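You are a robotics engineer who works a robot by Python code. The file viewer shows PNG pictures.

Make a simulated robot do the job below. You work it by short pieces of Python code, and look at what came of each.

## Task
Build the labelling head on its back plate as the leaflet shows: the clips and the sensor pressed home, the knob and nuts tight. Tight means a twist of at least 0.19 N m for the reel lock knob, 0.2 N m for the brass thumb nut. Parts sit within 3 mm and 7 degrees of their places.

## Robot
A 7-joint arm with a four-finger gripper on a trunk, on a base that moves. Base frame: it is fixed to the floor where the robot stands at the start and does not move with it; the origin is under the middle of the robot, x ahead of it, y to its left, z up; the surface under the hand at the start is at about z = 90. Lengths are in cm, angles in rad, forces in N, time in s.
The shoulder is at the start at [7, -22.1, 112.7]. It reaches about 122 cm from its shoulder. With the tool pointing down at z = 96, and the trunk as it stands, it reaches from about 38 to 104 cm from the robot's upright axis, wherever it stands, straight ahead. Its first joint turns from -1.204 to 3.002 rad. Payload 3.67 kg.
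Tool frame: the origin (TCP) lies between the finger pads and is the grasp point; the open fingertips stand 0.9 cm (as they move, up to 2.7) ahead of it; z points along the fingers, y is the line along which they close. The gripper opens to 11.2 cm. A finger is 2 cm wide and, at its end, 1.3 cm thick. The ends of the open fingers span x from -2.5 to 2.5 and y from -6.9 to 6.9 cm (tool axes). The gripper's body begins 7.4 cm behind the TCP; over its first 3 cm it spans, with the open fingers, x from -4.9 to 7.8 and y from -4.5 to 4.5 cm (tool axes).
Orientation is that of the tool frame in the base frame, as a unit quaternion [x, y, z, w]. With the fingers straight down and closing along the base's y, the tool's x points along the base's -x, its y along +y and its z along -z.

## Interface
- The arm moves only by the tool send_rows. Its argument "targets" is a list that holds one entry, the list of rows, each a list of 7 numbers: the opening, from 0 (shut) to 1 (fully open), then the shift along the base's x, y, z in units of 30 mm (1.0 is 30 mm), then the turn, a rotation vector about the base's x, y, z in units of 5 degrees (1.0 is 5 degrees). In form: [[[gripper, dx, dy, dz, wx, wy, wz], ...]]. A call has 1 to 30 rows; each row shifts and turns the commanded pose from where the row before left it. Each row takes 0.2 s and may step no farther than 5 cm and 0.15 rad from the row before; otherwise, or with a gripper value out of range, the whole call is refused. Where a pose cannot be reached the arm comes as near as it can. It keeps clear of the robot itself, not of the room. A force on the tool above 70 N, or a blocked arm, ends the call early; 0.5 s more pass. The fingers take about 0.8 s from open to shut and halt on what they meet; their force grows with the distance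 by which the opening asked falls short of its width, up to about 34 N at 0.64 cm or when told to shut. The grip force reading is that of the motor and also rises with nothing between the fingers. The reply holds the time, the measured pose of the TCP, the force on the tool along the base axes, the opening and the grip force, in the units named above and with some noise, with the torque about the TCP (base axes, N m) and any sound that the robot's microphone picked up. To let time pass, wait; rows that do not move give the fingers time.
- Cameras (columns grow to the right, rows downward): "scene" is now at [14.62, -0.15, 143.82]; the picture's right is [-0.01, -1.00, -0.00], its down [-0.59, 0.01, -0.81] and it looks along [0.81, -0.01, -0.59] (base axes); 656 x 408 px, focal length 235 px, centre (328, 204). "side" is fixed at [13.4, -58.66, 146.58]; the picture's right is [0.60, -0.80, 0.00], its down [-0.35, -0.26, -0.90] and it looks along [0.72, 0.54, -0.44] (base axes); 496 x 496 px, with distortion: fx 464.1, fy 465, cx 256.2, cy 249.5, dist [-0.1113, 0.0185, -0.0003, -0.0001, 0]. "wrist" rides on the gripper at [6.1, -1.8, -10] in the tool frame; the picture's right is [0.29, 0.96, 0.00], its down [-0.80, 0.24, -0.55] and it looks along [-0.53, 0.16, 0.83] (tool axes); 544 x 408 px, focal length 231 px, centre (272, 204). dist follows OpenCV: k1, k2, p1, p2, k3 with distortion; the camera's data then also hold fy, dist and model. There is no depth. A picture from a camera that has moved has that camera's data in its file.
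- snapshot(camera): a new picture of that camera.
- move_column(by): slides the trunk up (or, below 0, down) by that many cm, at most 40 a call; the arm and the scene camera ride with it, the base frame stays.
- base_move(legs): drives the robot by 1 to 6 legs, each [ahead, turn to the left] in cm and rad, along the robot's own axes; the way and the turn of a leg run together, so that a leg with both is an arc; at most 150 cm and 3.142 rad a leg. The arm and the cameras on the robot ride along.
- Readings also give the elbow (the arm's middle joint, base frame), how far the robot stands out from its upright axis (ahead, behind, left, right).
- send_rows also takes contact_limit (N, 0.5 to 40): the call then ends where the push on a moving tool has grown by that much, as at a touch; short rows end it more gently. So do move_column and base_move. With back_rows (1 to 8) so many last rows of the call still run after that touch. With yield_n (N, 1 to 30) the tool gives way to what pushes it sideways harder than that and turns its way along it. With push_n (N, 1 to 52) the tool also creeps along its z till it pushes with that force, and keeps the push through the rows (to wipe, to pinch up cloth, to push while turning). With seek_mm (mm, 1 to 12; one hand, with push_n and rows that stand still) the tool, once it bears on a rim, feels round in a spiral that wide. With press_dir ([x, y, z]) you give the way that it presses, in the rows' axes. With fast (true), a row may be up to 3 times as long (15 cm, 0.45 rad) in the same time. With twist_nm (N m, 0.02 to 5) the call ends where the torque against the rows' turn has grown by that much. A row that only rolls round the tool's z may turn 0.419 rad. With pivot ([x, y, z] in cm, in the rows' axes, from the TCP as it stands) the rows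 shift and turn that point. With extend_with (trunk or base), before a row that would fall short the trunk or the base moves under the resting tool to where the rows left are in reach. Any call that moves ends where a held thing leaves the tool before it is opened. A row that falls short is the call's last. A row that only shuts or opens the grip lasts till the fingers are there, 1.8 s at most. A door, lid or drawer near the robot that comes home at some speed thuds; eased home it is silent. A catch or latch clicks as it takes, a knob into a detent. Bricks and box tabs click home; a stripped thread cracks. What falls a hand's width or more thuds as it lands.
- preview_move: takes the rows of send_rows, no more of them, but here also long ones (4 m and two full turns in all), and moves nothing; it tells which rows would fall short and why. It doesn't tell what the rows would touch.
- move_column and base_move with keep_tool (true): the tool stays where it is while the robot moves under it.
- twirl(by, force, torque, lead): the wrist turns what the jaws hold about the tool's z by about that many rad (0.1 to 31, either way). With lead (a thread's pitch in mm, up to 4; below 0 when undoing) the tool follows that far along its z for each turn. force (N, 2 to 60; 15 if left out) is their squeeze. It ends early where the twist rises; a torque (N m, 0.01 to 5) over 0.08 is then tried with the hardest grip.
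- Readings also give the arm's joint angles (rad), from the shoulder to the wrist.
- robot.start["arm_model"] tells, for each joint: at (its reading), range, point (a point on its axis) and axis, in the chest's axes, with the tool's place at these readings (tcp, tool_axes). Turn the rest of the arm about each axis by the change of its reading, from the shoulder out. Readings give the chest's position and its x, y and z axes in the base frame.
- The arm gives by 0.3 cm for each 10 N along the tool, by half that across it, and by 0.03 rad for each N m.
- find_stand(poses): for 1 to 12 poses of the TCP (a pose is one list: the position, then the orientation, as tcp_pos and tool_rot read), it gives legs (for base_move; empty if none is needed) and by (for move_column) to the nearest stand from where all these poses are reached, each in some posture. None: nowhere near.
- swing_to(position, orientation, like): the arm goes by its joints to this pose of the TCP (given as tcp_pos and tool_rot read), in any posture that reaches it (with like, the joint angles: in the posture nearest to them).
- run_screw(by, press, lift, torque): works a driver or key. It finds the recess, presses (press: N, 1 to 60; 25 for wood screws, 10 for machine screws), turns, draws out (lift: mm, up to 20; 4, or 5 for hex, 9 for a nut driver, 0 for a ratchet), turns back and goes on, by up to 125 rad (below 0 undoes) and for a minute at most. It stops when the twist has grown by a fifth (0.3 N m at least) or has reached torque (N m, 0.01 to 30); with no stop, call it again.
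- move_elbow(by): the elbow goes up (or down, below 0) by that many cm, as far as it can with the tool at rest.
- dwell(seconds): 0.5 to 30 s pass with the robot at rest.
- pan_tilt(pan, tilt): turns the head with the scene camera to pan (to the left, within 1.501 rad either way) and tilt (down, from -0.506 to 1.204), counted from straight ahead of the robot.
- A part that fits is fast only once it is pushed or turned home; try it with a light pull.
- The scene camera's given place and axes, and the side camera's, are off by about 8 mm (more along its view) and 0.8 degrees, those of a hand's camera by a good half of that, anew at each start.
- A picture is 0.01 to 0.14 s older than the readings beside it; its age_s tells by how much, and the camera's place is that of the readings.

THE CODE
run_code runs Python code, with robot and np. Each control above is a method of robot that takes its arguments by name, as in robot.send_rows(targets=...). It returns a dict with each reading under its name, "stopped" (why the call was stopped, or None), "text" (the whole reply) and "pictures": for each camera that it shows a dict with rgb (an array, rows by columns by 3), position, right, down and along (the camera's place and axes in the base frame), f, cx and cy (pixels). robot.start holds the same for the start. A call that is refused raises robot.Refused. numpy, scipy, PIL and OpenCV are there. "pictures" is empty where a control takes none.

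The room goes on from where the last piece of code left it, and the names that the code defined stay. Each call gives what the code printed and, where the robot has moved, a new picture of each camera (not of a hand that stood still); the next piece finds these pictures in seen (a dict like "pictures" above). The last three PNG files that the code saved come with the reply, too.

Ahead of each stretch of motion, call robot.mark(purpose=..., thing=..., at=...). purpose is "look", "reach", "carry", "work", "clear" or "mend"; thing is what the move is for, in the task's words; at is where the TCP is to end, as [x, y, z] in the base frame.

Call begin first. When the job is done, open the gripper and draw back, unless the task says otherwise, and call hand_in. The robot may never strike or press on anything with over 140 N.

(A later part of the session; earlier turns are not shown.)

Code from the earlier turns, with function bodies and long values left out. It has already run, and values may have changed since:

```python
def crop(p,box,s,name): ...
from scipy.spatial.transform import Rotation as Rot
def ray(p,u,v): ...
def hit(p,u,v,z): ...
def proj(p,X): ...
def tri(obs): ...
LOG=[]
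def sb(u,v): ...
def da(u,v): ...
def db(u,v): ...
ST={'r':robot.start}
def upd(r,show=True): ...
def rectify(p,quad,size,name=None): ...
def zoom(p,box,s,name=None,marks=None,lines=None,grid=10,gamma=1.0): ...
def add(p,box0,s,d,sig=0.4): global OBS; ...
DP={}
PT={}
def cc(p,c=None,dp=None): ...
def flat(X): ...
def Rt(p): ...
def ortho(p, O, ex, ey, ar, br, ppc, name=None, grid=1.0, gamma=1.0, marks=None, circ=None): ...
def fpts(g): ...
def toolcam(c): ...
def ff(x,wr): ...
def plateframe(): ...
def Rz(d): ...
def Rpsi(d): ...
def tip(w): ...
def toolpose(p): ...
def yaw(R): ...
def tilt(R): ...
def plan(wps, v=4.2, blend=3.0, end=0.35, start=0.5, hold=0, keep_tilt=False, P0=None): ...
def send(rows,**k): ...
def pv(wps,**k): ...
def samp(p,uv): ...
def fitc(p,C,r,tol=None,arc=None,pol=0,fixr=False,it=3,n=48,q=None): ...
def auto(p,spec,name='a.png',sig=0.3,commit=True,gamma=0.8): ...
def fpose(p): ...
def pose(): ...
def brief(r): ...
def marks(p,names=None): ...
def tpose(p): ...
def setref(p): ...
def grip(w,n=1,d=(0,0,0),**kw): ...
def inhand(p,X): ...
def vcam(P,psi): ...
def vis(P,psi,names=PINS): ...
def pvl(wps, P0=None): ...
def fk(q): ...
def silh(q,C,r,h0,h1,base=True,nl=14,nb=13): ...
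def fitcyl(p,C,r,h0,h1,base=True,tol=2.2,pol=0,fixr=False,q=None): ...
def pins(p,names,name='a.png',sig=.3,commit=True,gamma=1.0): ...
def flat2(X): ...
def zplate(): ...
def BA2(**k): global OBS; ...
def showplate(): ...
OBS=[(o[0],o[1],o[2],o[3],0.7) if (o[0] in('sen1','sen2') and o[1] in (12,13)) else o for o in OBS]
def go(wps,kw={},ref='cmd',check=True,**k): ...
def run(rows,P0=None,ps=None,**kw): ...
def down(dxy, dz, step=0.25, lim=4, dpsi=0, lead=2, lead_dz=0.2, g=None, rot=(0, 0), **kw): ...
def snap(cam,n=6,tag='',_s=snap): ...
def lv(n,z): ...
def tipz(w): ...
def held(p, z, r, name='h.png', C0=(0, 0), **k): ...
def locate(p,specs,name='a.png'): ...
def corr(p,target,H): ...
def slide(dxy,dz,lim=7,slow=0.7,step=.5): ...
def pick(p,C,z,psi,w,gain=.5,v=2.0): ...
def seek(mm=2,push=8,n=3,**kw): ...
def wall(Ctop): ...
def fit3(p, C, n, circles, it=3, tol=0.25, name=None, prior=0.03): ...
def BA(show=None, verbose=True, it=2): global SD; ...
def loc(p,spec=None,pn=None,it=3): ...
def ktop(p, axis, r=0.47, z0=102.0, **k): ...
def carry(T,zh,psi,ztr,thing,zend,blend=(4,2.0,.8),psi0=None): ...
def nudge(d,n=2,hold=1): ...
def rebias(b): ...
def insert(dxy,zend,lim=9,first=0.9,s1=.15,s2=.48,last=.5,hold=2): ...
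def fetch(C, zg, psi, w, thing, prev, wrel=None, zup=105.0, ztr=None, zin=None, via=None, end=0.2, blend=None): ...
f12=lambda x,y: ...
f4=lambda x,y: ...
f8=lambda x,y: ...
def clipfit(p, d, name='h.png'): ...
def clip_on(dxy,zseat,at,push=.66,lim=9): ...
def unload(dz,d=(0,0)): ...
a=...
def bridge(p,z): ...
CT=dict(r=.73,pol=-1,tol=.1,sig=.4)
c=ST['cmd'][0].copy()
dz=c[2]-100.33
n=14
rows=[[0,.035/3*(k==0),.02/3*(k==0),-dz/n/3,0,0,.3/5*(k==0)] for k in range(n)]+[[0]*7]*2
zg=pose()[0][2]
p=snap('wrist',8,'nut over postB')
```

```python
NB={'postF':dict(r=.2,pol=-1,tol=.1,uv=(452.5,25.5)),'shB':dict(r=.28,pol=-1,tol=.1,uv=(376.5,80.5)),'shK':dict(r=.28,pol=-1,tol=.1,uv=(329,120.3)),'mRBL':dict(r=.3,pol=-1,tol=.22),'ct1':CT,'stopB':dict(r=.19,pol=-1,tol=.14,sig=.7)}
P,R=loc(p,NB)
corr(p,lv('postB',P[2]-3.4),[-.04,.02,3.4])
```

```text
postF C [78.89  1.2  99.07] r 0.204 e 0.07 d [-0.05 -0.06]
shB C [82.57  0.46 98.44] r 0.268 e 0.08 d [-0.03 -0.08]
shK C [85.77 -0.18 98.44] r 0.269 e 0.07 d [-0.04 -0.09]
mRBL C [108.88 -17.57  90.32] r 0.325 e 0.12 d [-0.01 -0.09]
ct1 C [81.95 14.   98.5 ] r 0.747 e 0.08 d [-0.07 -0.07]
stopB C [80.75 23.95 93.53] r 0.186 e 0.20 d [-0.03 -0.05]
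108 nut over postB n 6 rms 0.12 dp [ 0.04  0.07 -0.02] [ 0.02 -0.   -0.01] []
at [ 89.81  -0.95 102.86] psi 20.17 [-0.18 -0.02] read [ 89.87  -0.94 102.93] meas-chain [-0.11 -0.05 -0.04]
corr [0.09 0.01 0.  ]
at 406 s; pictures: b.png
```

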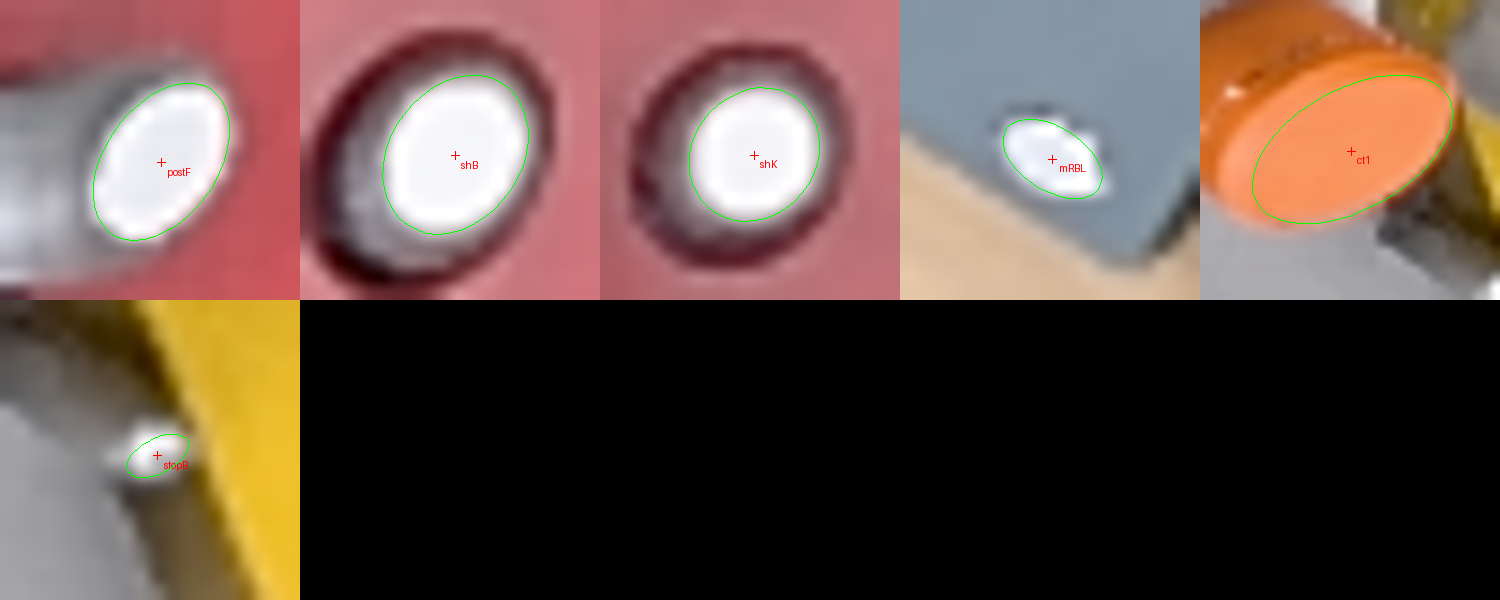

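```python
r=down((0.04,0.0),1.35,step=.13,lim=6)
p=snap('wrist',8,'nut on postB')
NB={k:{a:b for a,b in v.items() if a!='uv'} for k,v in NB.items()}
NB['postF']['tol']=.15;NB['shB']['tol']=.13;NB['shK']['tol']=.13
P,R=loc(p,NB)
corr(p,lv('postB',P[2]-3.4),[-.04,.02,3.4]);print('nut foot',P[2]-3.39)
```

```text
t408.8 P [ 89.78  -0.85 101.98] psi 20.12 tilt [-0.2   0.17] F [-0.8, 1.9, -1.3] T [0.11, 0.03, 0.01] w 2.3 gf 33.3 j7 0.47 | stop: stopped in row 10: the force on the tool changed by as much as was asked; the commanded pose now lies on the row's line, as far along as the tool got ["stopped in row 10: the force on the tool changed by as much as was asked; the commanded pose now lies on the row's line, as far along as the tool got"]
postF C [78.97  1.25 99.08] r 0.299 e 0.39 d [0.03 0.  ]
shB C [82.55  0.61 98.42] r 0.340 e 0.24 d [-0.05  0.08]
shK C [85.68  0.02 98.43] r 0.272 e 0.09 d [-0.13  0.13]
mRBL C [108.89 -17.44  90.32] r 0.305 e 0.12 d [-0.    0.04]
ct1 C [82.02 14.1  98.5 ] r 0.841 e 0.19 d [0.01 0.03]
stopB C [80.73 24.11 93.53] r 0.181 e 0.12 d [-0.04  0.11]
109 nut on postB n 6 rms 0.64 dp [ 0.05 -0.06  0.03] [-0.    0.07  0.03] [('postF', [0.8, 0.1]), ('shK', [-1.7, 0.5])]
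at [ 89.81  -0.91 102.  ] psi 20.15 [-0.27  0.17] read [ 89.95  -0.92 101.99] meas-chain None
corr [ 0.09 -0.03 -0.  ]
nut foot 98.61332430061202
at 409 s; pictures: scene, wrist, side, b.png
```

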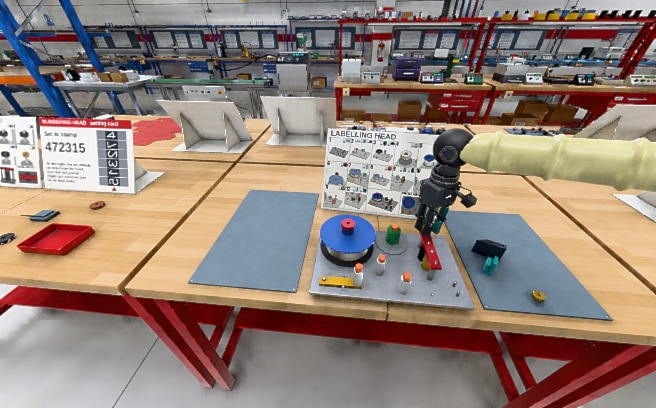

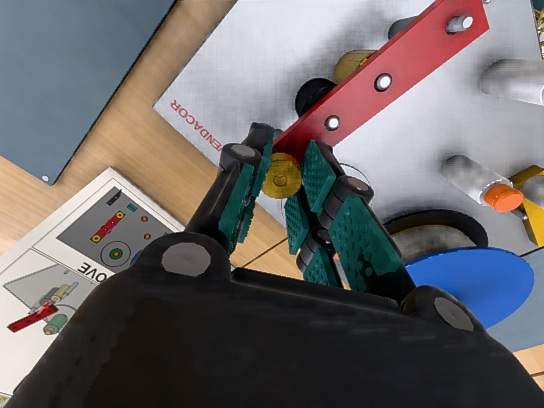

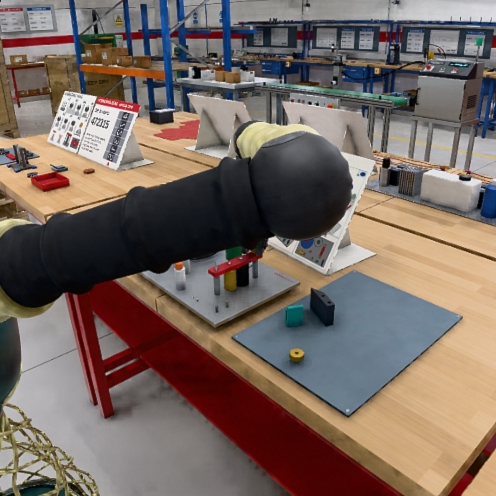

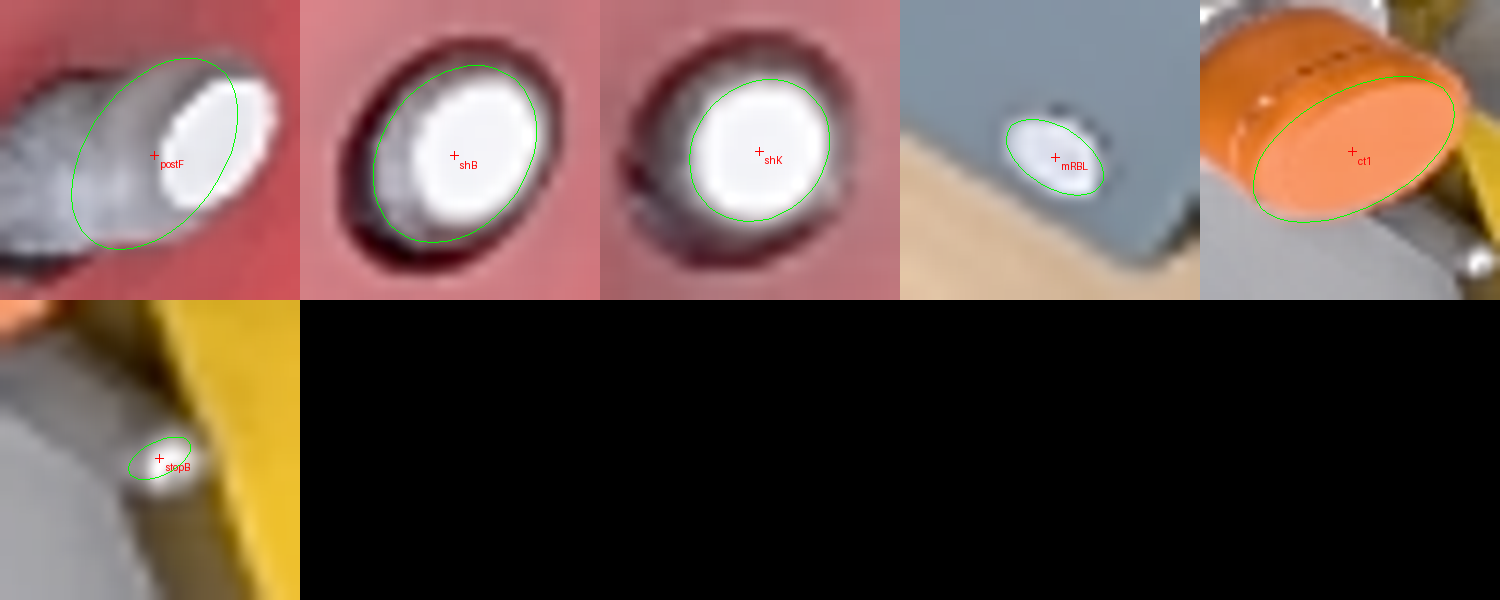

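```python
OBS[:]=[o for o in OBS if o[1]!=109]; DP.pop(109,None); BA(verbose=False)
robot.mark(purpose='work',thing='brass thumb nut',at=[89.9,-0.9,101.75])
r=robot.twirl(by=31,force=15,torque=0.28,lead=1.0)
brief(r);print(r['elbow'],r['joint angles'])
p=snap('wrist',8,'nutB tight')
zoom(p,(0,0,544,330),2.7,'w.png',grid=20,marks=marks(p))
ps=snap('scene',6,''); pd=snap('side',6,'')
zoom(ps,(395,200,465,290),10,'s.png',grid=10)
zoom(pd,(200,215,285,300),10,'d.png',grid=10)
```

```text
t468.1 P [ 89.99  -0.86 101.61] psi 168.32 tilt [1.1  0.12] F [-1.0, 0.1, 0.1] T [0.0, 0.0, 0.01] w 3.5 gf 0.1 j7 2.63 | stop: None ['mean force: [-0.37, -0.17, -0.58]', 'fingers rolled: 19.373', 'strokes: 7']
[60.47, 20.71, 155.82] [2.639, -0.258, -0.354, 2.032, 0.586, -0.766, 2.634]
at 468 s; pictures: scene, wrist, side, w.png, s.png, d.png
```

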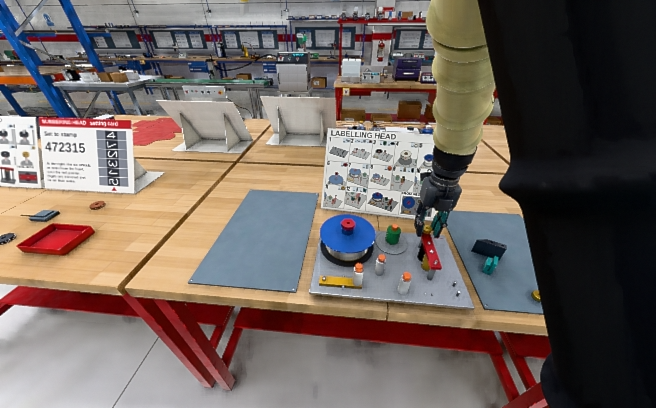

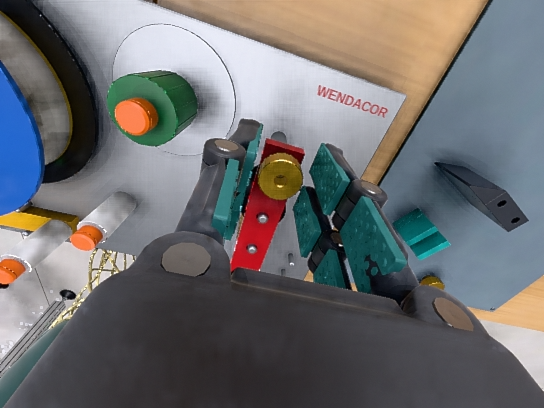

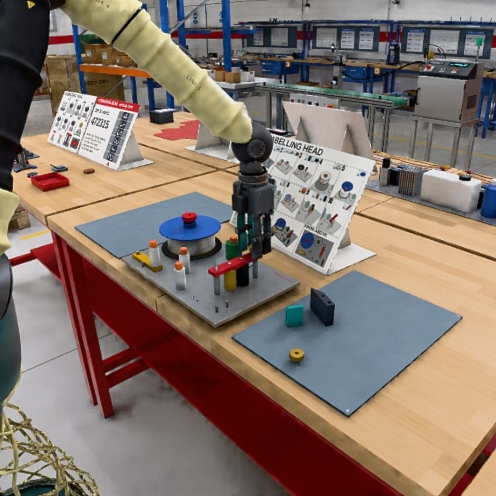

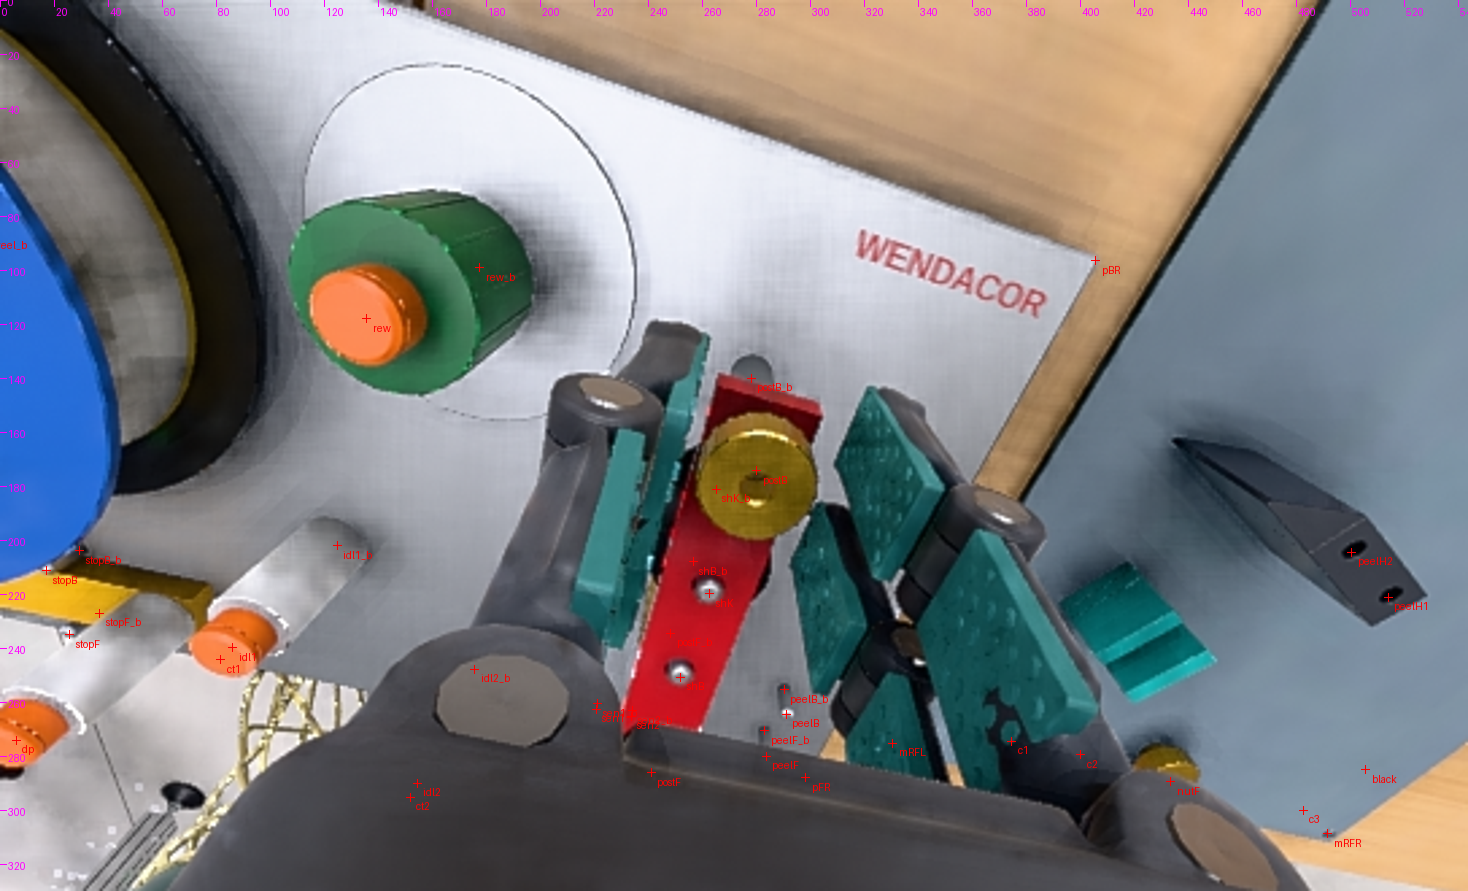

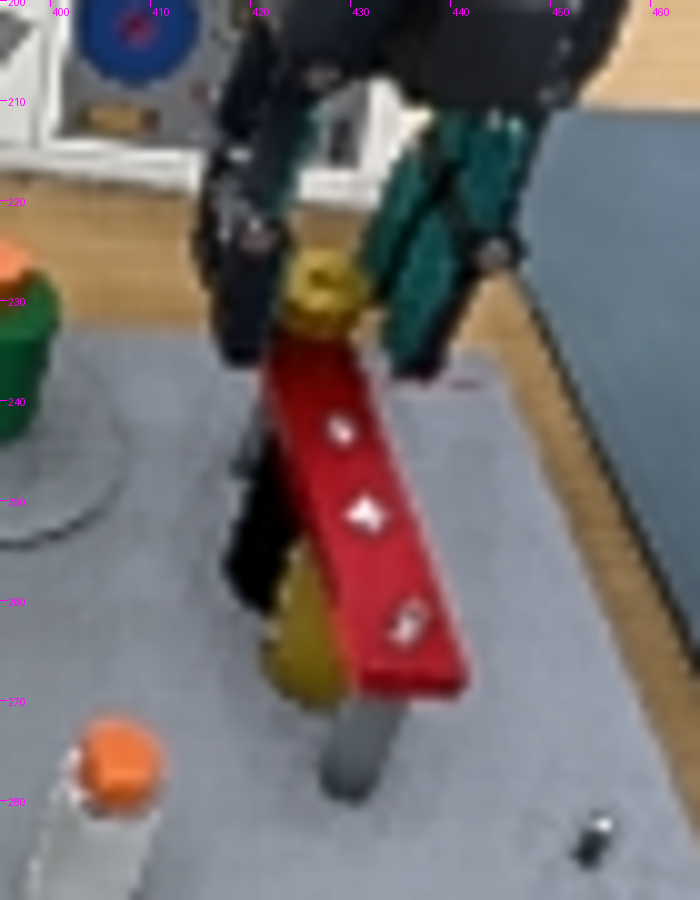

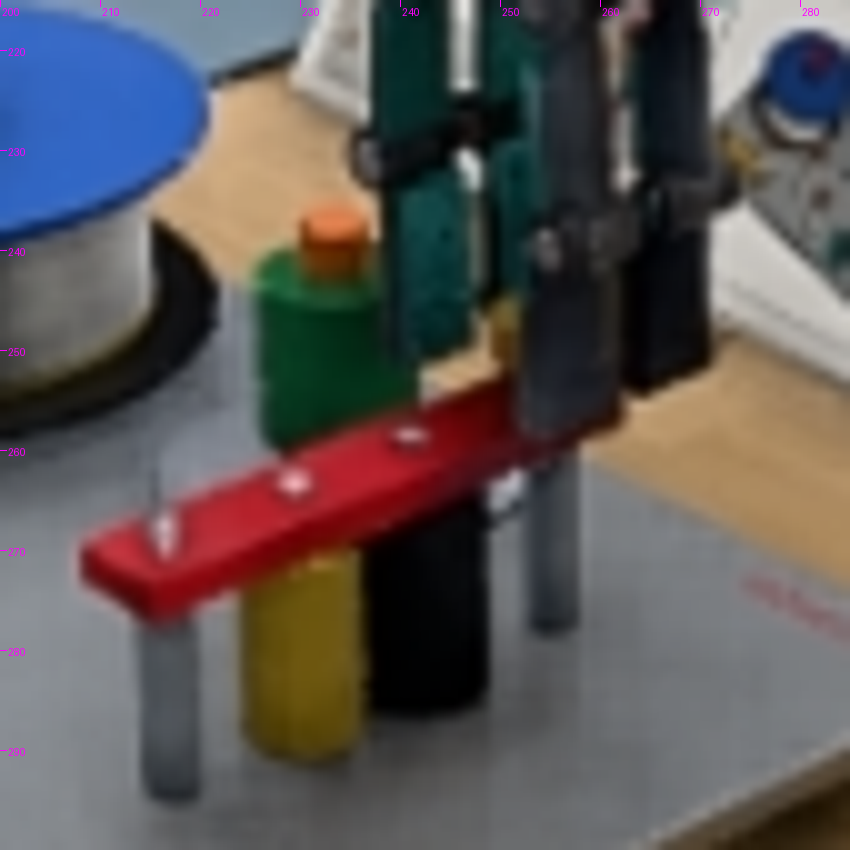

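```python
print(r['text'])
ST['psi']=ST['psi']-360; ST['g']=3.5/11.2; ST['cmd']=None
P,R=loc(p,{'shK':dict(r=.28,pol=-1,tol=.12,sig=.6),'shB':dict(r=.28,pol=-1,tol=.14,sig=.6),'peelH1':dict(r=.34,pol=1,tol=.2,sig=.5),'peelH2':dict(r=.34,pol=1,tol=.2,sig=.5),'ct1':dict(CT,sig=.6),'peelB':dict(r=.2,pol=-1,tol=.14,sig=.6)},[('postB',dict(h1=.5,sig=.6))])
def ntop(p,axis,r,z0,arc,tol=.12):
    q=cc(p);z=z0
    for _ in range(2):
        C,rr,e,_E=fitc(p,np.r_[axis[:2],z],r,tol=tol,arc=arc,fixr=True);u=proj(q,C)[0];d=ray(q,*u)
        t=((axis[:2]-q['position'][:2])@d[:2])/(d[:2]@d[:2]);X=q['position']+t*d;z=X[2]
    print('top',X,'e %.2f'%e);return X
a=yaw(R);ntop(p,PT['postB'],1.28,100.2,(a-75,a+75));ntop(LOG[108],PT['postB'],1.28,101.3,(20-75,20+75))
auto(p,{'ctr':dict(CT,C=lv('rew',99.35))},'a.png',commit=False)
```

```text
clock: 468.1
tcp_pos: [89.88, -0.89, 101.62]
tool_rot: [0.995, -0.101, 0.009, -0.003]
ft_force: [-1.0, 0.1, 0.1]
mean force: [-0.37, -0.17, -0.58]
torque: [0.0, 0.0, 0.01]
width: 3.5
grasp_force: 0.1
joint angles: [2.639, -0.258, -0.354, 2.032, 0.586, -0.766, 2.634]
elbow: [60.47, 20.71, 155.82]
trunk travel left (down, up): [-57.9, 26.1]
robot x, y, heading: [27.15, 33.0, -0.067]
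stands out: [73.6, 28.0, 30.0, 36.6]
chest position: [27.17, 32.79, 113.23]
chest axes: [[0.9978, -0.0659, -0.0001], [0.0659, 0.9978, 0.0006], [0.0001, -0.0006, 1.0]]
head pan, tilt: [-0.01, 0.627]
fingers rolled: 19.373
strokes: 7
shK C [85.87 -0.1  98.43] r 0.286 e 0.12 d [0.06 0.  ]
shB C [82.68  0.52 98.42] r 0.297 e 0.15 d [ 0.08 -0.01]
peelH1 C [ 85.72 -22.82  95.3 ] r 0.319 e 0.12 d [ 0.1  -0.05]
peelH2 C [ 87.28 -20.5   95.3 ] r 0.323 e 0.14 d [ 0.1  -0.05]
code15:23: RuntimeWarning: divide by zero encountered in divide
  w=np.minimum(b/np.percentile(b,60),1)*(j>1)*(j<39)*ins
code15:23: RuntimeWarning: invalid value encountered in divide
  w=np.minimum(b/np.percentile(b,60),1)*(j>1)*(j<39)*ins
Traceback (most recent call last):
  File "code150", line 3, in <module>
    P,R=loc(p,{'shK':dict(r=.28,pol=-1,tol=.12,sig=.6),'shB':dict(r=.28,pol=-1,tol=.14,sig=.6),'peelH1':dict(r=.34,pol=1,tol=.2,sig=.5),'peelH2':dict(r=.34,pol=1,tol=.2,sig=.5),'ct1':dict(CT,sig=.6),'peelB':dict(r=.2,pol=-1,tol=.14,sig=.6)},[('postB',dict(h1=.5,sig=.6))])
        ~~~^^^^^^^^^^^^^^^^^^^^^^^^^^^^^^^^^^^^^^^^^^^^^^^^^^^^^^^^^^^^^^^^^^^^^^^^^^^^^^^^^^^^^^^^^^^^^^^^^^^^^^^^^^^^^^^^^^^^^^^^^^^^^^^^^^^^^^^^^^^^^^^^^^^^^^^^^^^^^^^^^^^^^^^^^^^^^^^^^^^^^^^^^^^^^^^^^^^^^^^^^^^^^^^^^^^^^^^^^^^^^^^^^^^^^^^^^^^^^^^^^^^^^^^^^^^^^^^^^^^^^
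  File "code76", line 52, in loc
    if spec: auto(p,spec,'b.png',sig=.3)
             ~~~~^^^^^^^^^^^^^^^^^^^^^^^
  File "code15", line 34, in auto
    C,rr,e,E=fitc(p,C0,r,**sp); u=proj(q,C)[0]; out[n]=(C,rr)
             ~~~~^^^^^^^^^^^^^
  File "code15", line 24, in fitc
    s=least_squares(lambda x:w*(np.linalg.norm(E[:,:2]-x[:2],axis=1)-(r0 if fixr else x[2]))*ppc,np.r_[C[:2],r],loss='cauchy',f_scale=0.3)
ValueError: Residuals are not finite in the initial point.
at 468 s; pictures: none, as the robot has not moved
```

```python
P,R=loc(p,{'shK':dict(r=.28,pol=-1,tol=.12,sig=.6),'peelB':dict(r=.2,pol=-1,tol=.14,sig=.6)},[('postB',dict(h1=.5,sig=.6))])
def ntop(p,axis,r,z0,arc,tol=.12):
    q=cc(p);z=z0
    for _ in range(2):
        C,rr,e,_E=fitc(p,np.r_[axis[:2],z],r,tol=tol,arc=arc,fixr=True);u=proj(q,C)[0];d=ray(q,*u)
        t=((axis[:2]-q['position'][:2])@d[:2])/(d[:2]@d[:2]);X=q['position']+t*d;z=X[2]
    print('top',X,'e %.2f'%e);return X
a=yaw(R);ntop(p,PT['postB'],1.28,100.2,(a-75,a+75))
auto(p,{'ctr':dict(CT,C=lv('rew',99.35)),'nt':dict(r=1.28,C=lv('postB',100.15),tol=.12,arc=(a-100,a+100))},'a.png',commit=False)
zoom(p,(250,130,320,215),11,'h.png')
```

```text
shK C [85.87 -0.1  98.43] r 0.286 e 0.12 d [0.06 0.  ]
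peelB C [76.25 -3.98 93.6 ] r 0.246 e 0.08 d [ 0.06 -0.07]
postB [90.   -0.91 92.16] r 0.681 e 0.05 d [ 0.08 -0.  ]
110 nutB tight n 6 rms 0.15 dp [-0.08  0.01 -0.03] [ 0.01  0.01 -0.04] []
at [ 89.9   -0.85 101.59] psi 168.28 [1.09 0.13] read [ 89.88  -0.89 101.62] meas-chain None
top [ 89.92  -0.89 100.13] e 0.16
ctr C [92.47  7.46 99.35] r 0.804 e 0.19 d 
nt C [ 89.94  -0.9  100.15] r 1.286 e 0.25 d
at 468 s; pictures: c.png, a.png, h.png
```

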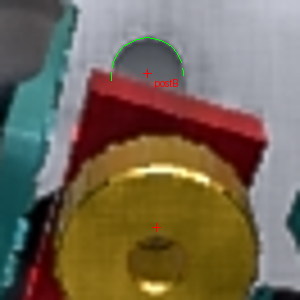

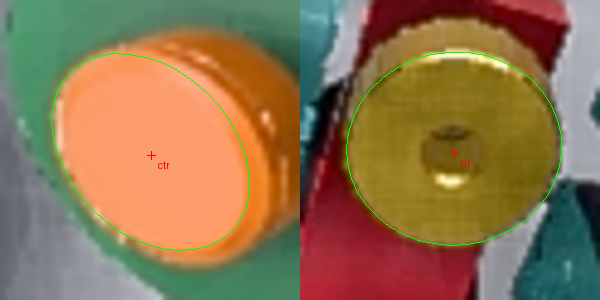

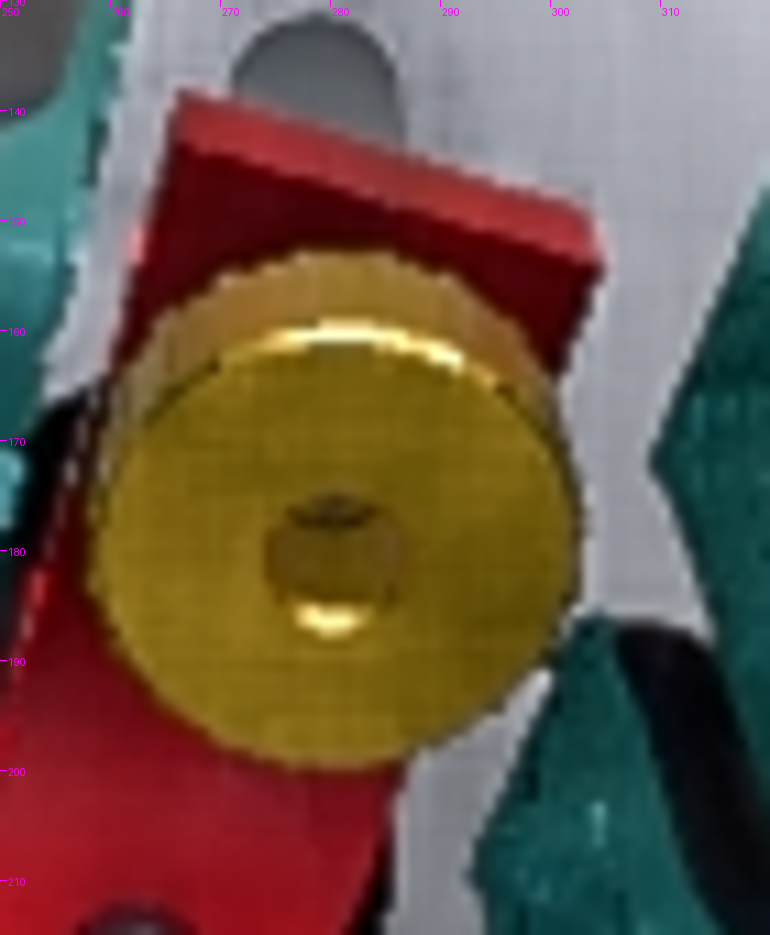

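```python
r=robot.twirl(by=12,force=15,torque=0.28,lead=1.0)
brief(r);print(r['elbow'],r['joint angles'])
p=snap('wrist',8,'nutB tight 2')
zoom(p,(0,0,544,330),2.7,'w.png',grid=20,marks=marks(p))
```

```text
t519.4 P [ 89.94  -0.89 101.4 ] psi -26.47 tilt [0.43 0.03] F [0.2, 0.2, 0.2] T [-0.03, 0.0, 0.0] w 3.5 gf 0.1 j7 0.92 | stop: the twist at the wrist rose to the torque asked for ['mean force: [-0.17, -0.36, 0.03]', 'fingers rolled: 6.475', 'strokes: 6', 'stopped: the twist at the wrist rose to the torque asked for']
[54.47, -15.37, 152.88] [2.686, 0.501, 0.213, 2.026, -0.749, -0.855, 0.918]
at 519 s; pictures: scene, wrist, side, w.png
```

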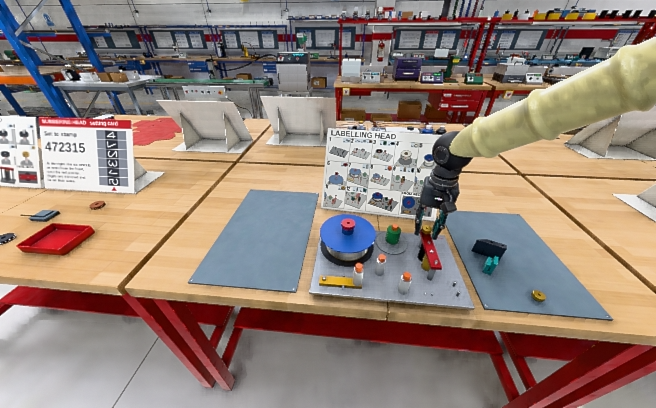

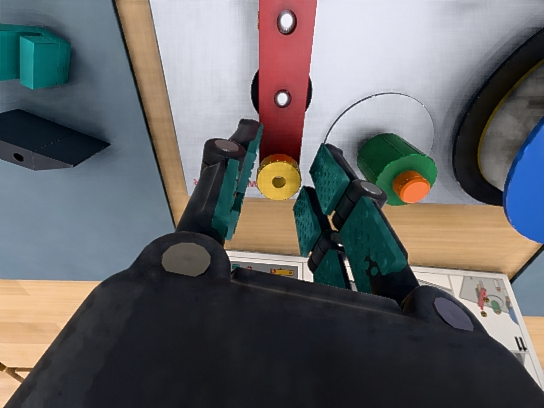

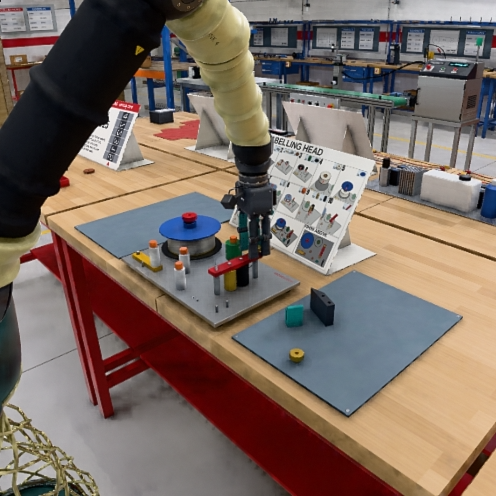

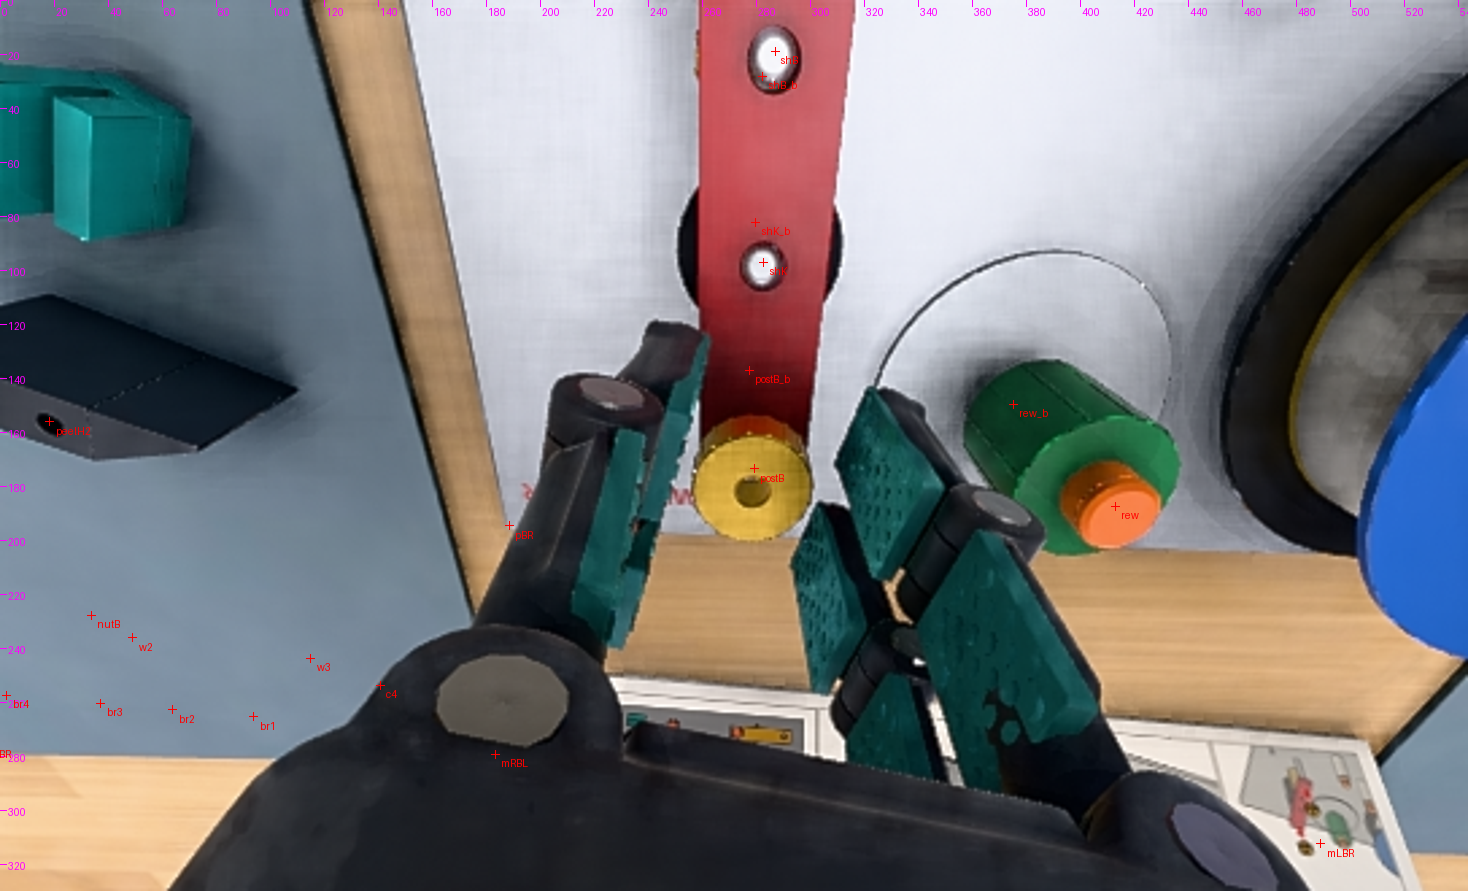

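```python
P,R=loc(p,{'shK':dict(r=.27,pol=-1,tol=.1,uv=(282.5,98.5)),'shB':dict(r=.27,pol=-1,tol=.1,uv=(286.5,21)),'peelH2':dict(r=.33,pol=1,tol=.2,sig=.5)})
a=yaw(R);ntop(p,PT['postB'],1.28,100.1,(a-75,a+75))
auto(p,{'ctr':dict(CT,C=lv('rew',99.35)),'nt':dict(r=1.28,C=lv('postB',100.1),tol=.12,arc=(a-100,a+100)),'nh':dict(r=.39,C=lv('postB',100.1),tol=.15,pol=1),'gf':dict(r=4.63,C=lv('rew',92.45),tol=.3,arc=(100,220))},'a.png',commit=False)
print(PT['postB'],PT['rew'])
ortho(p,lv('shK',98.36),[-.191,-.982,0],[-.982,.191,0],(-3,3),(-6,5),90,'h.png',circ=[(0,0,.44),(0,3.26,.44)])
```

```text
shK C [85.87 -0.13 98.43] r 0.273 e 0.11 d [ 0.06 -0.03]
shB C [82.68  0.5  98.42] r 0.270 e 0.11 d [ 0.07 -0.03]
peelH2 C [ 87.28 -20.51  95.3 ] r 0.328 e 0.08 d [ 0.09 -0.06]
113 nutB tight 2 n 3 rms 0.08 dp [-0.06  0.03 -0.  ] [ 0.02  0.02 -0.02] []
at [ 89.87  -0.86 101.4 ] psi -26.49 [0.42 0.05] read [ 89.97  -0.86 101.4 ] meas-chain None
top [89.92 -0.9  99.98] e 0.15
ctr C [92.42  7.43 99.35] r 0.779 e 0.14 d 
nt C [ 89.86  -0.9  100.1 ] r 1.259 e 0.15 d 
nh C [ 89.88  -0.93 100.1 ] r 0.390 e 0.09 d 
gf C [92.54  7.46 92.45] r 4.731 e 0.08 d 
[89.92 -0.91 99.08] [92.42  7.47 98.81]
at 519 s; pictures: b.png, a.png, h.png
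```

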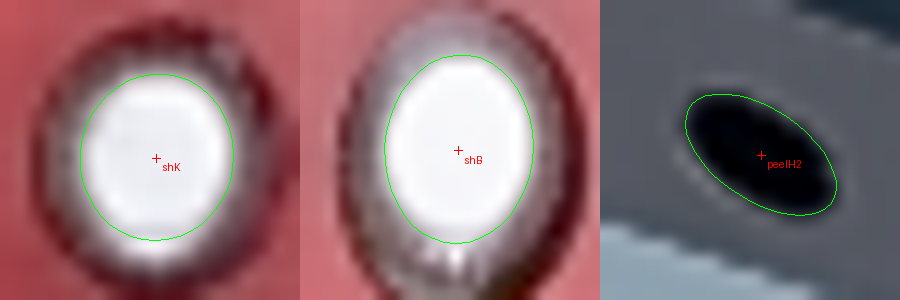

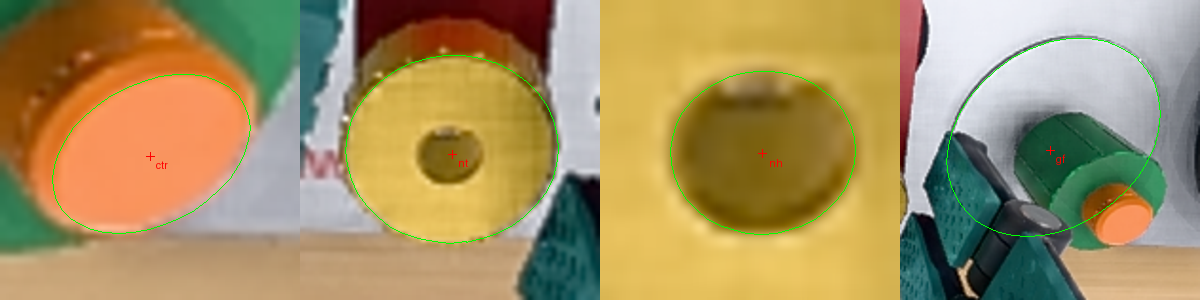

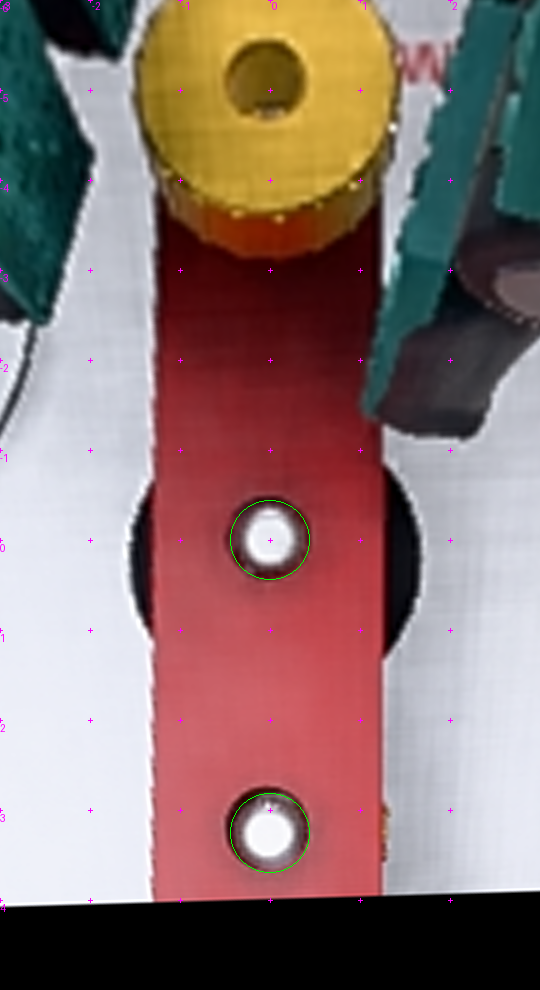

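```python
setref(p); ST['psi']=yaw(ST['cmd'][1]); ST['g']=3.5/11.2
fetch(PT['nutF'],93.7,60,4.3,'brass thumb nut','brass thumb nut',wrel=None,zup=105.4,ztr=102,zin=98.5,end=.16)
print(ST['r']['elbow'],ST['r']['joint angles'])
p=snap('wrist',8,'at nutF')
zoom(p,(0,0,544,330),2.7,'w.png',grid=20,marks=marks(p))
held(p,1.58,.39,tol=.3,pol=1)
```

```text
t523.6 P [ 71.97 -24.14  93.69] psi 60.31 tilt [ 0.19 -0.07] F [-0.5, 0.3, 0.2] T [-0.02, 0.06, 0.02] w 4.24 gf 0.1 j7 -0.61 | stop: None []
   cmd [ 71.82 -23.9   93.7 ] meas-cmd [ 0.16 -0.24 -0.01]
[27.87, -41.15, 106.79] [2.55, 1.738, 0.747, 2.194, -1.602, -1.772, -0.606]
held [-0.14  0.15  1.58] r 0.390 e 0.12
at 524 s; pictures: scene, wrist, side, w.png, h.png
```

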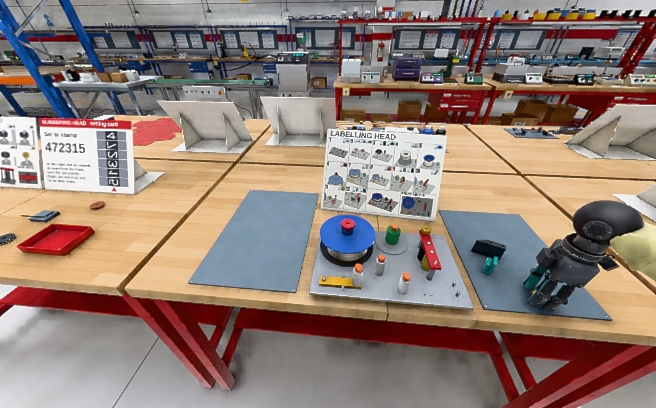

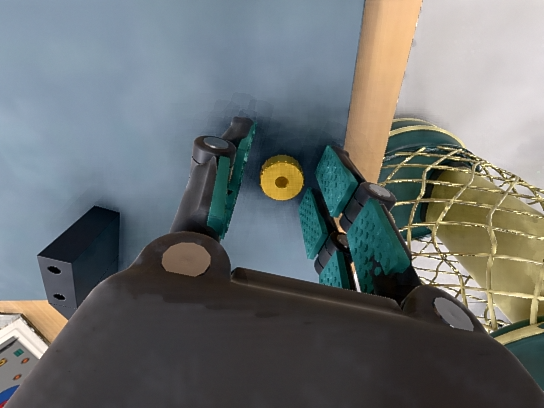

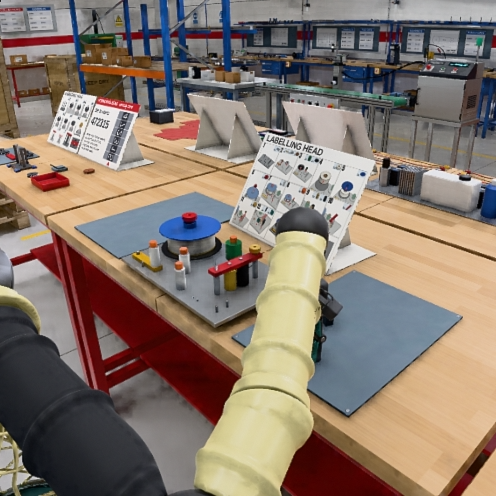

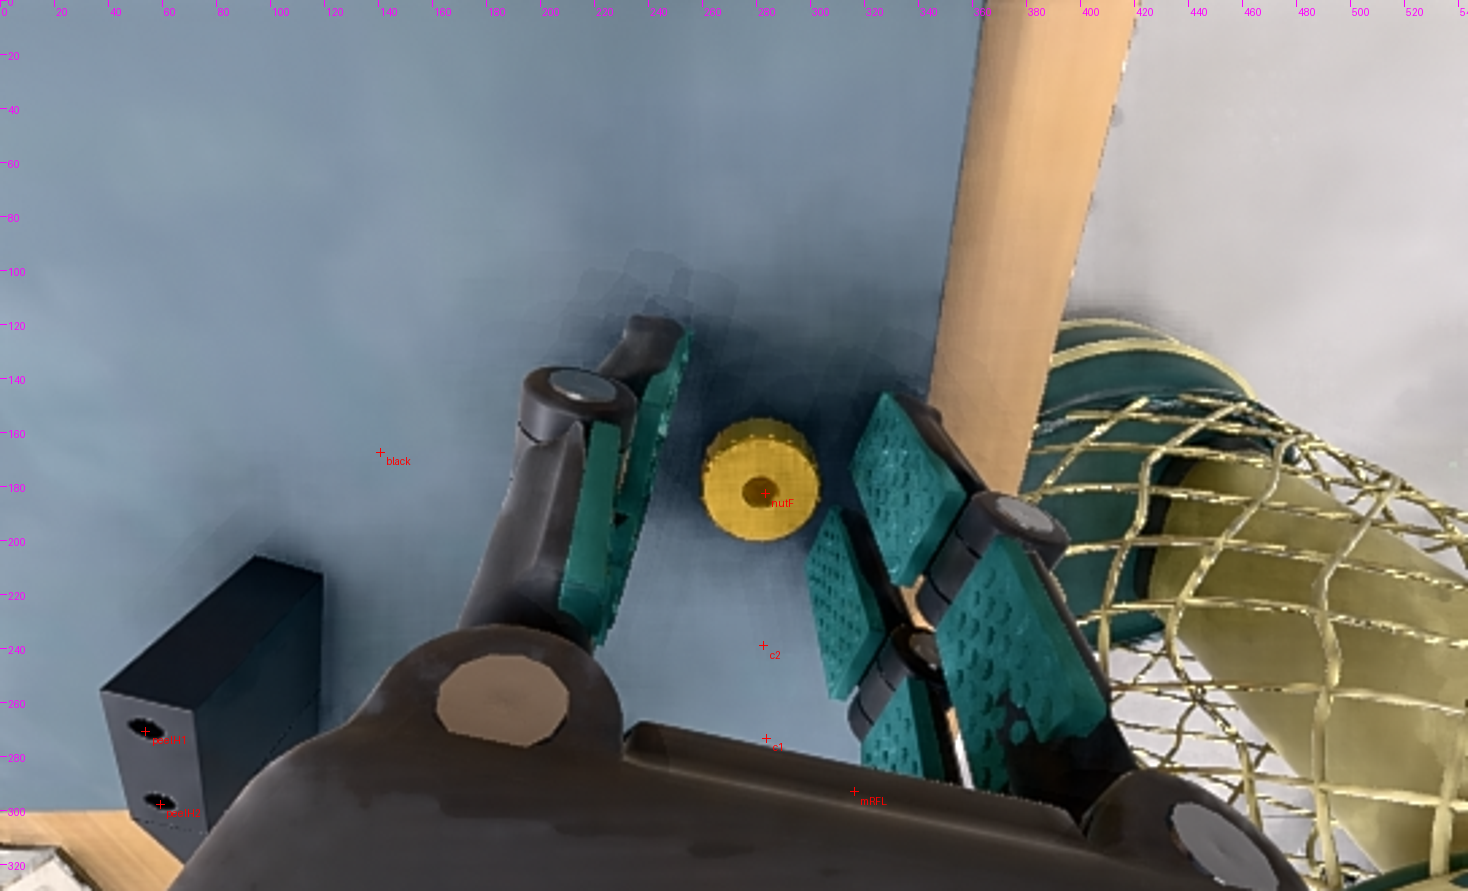

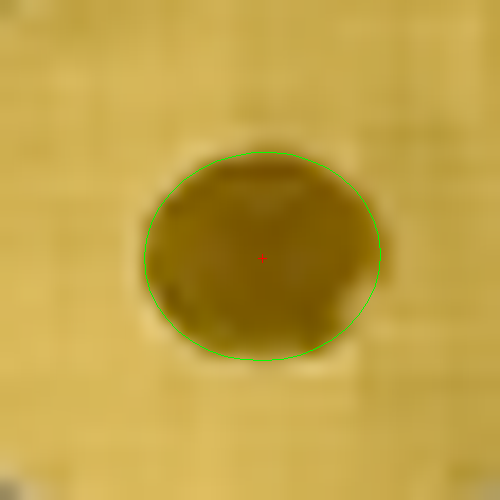

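```python
grip(0,n=2,d=(-.05,.15,.1))
zg=pose()[0][2]
carry(PT['postF']+[-.05,.08,0],103.0,110,104.6,'brass thumb nut',102.2)
print(ST['r']['elbow'],ST['r']['joint angles'])
p=snap('wrist',8,'nut over postF')
zoom(p,(0,0,544,330),2.7,'w.png',grid=20,marks=marks(p))
print(zg)
Ht=held(p,zg-92.12,.385,pol=1,tol=.2,name='a.png')
Ht2=held(p,zg-92.12,1.28,tol=.15,name='h.png',arc=(-70,70),fixr=True)
```

```text
t524.4 P [ 71.84 -24.07  93.82] psi 60.27 tilt [0.04 0.  ] F [0.1, -0.9, -0.2] T [-0.03, -0.05, 0.0] w 2.33 gf 33.3 j7 -0.60 | stop: None []
   cmd [ 71.77 -23.75  93.8 ] meas-cmd [ 0.07 -0.31  0.02]
t527.9 P [ 79.12   1.26 103.48] psi 110.41 tilt [-0.26  0.01] F [-0.3, -0.5, 0.0] T [0.02, 0.0, 0.02] w 2.29 gf 33.4 j7 -0.98 | stop: None []
   cmd [ 78.89   1.33 103.  ] meas-cmd [ 0.23 -0.07  0.48]
[48.96, -35.68, 131.51] [2.423, 1.091, 0.883, 2.267, -1.229, -1.424, -0.976]
93.81570048848243
held [-0.08  0.03  1.7 ] r 0.397 e 0.12
held [-0.09  0.02  1.7 ] r 1.280 e 0.14
at 528 s; pictures: scene, wrist, side, w.png, a.png, h.png
```

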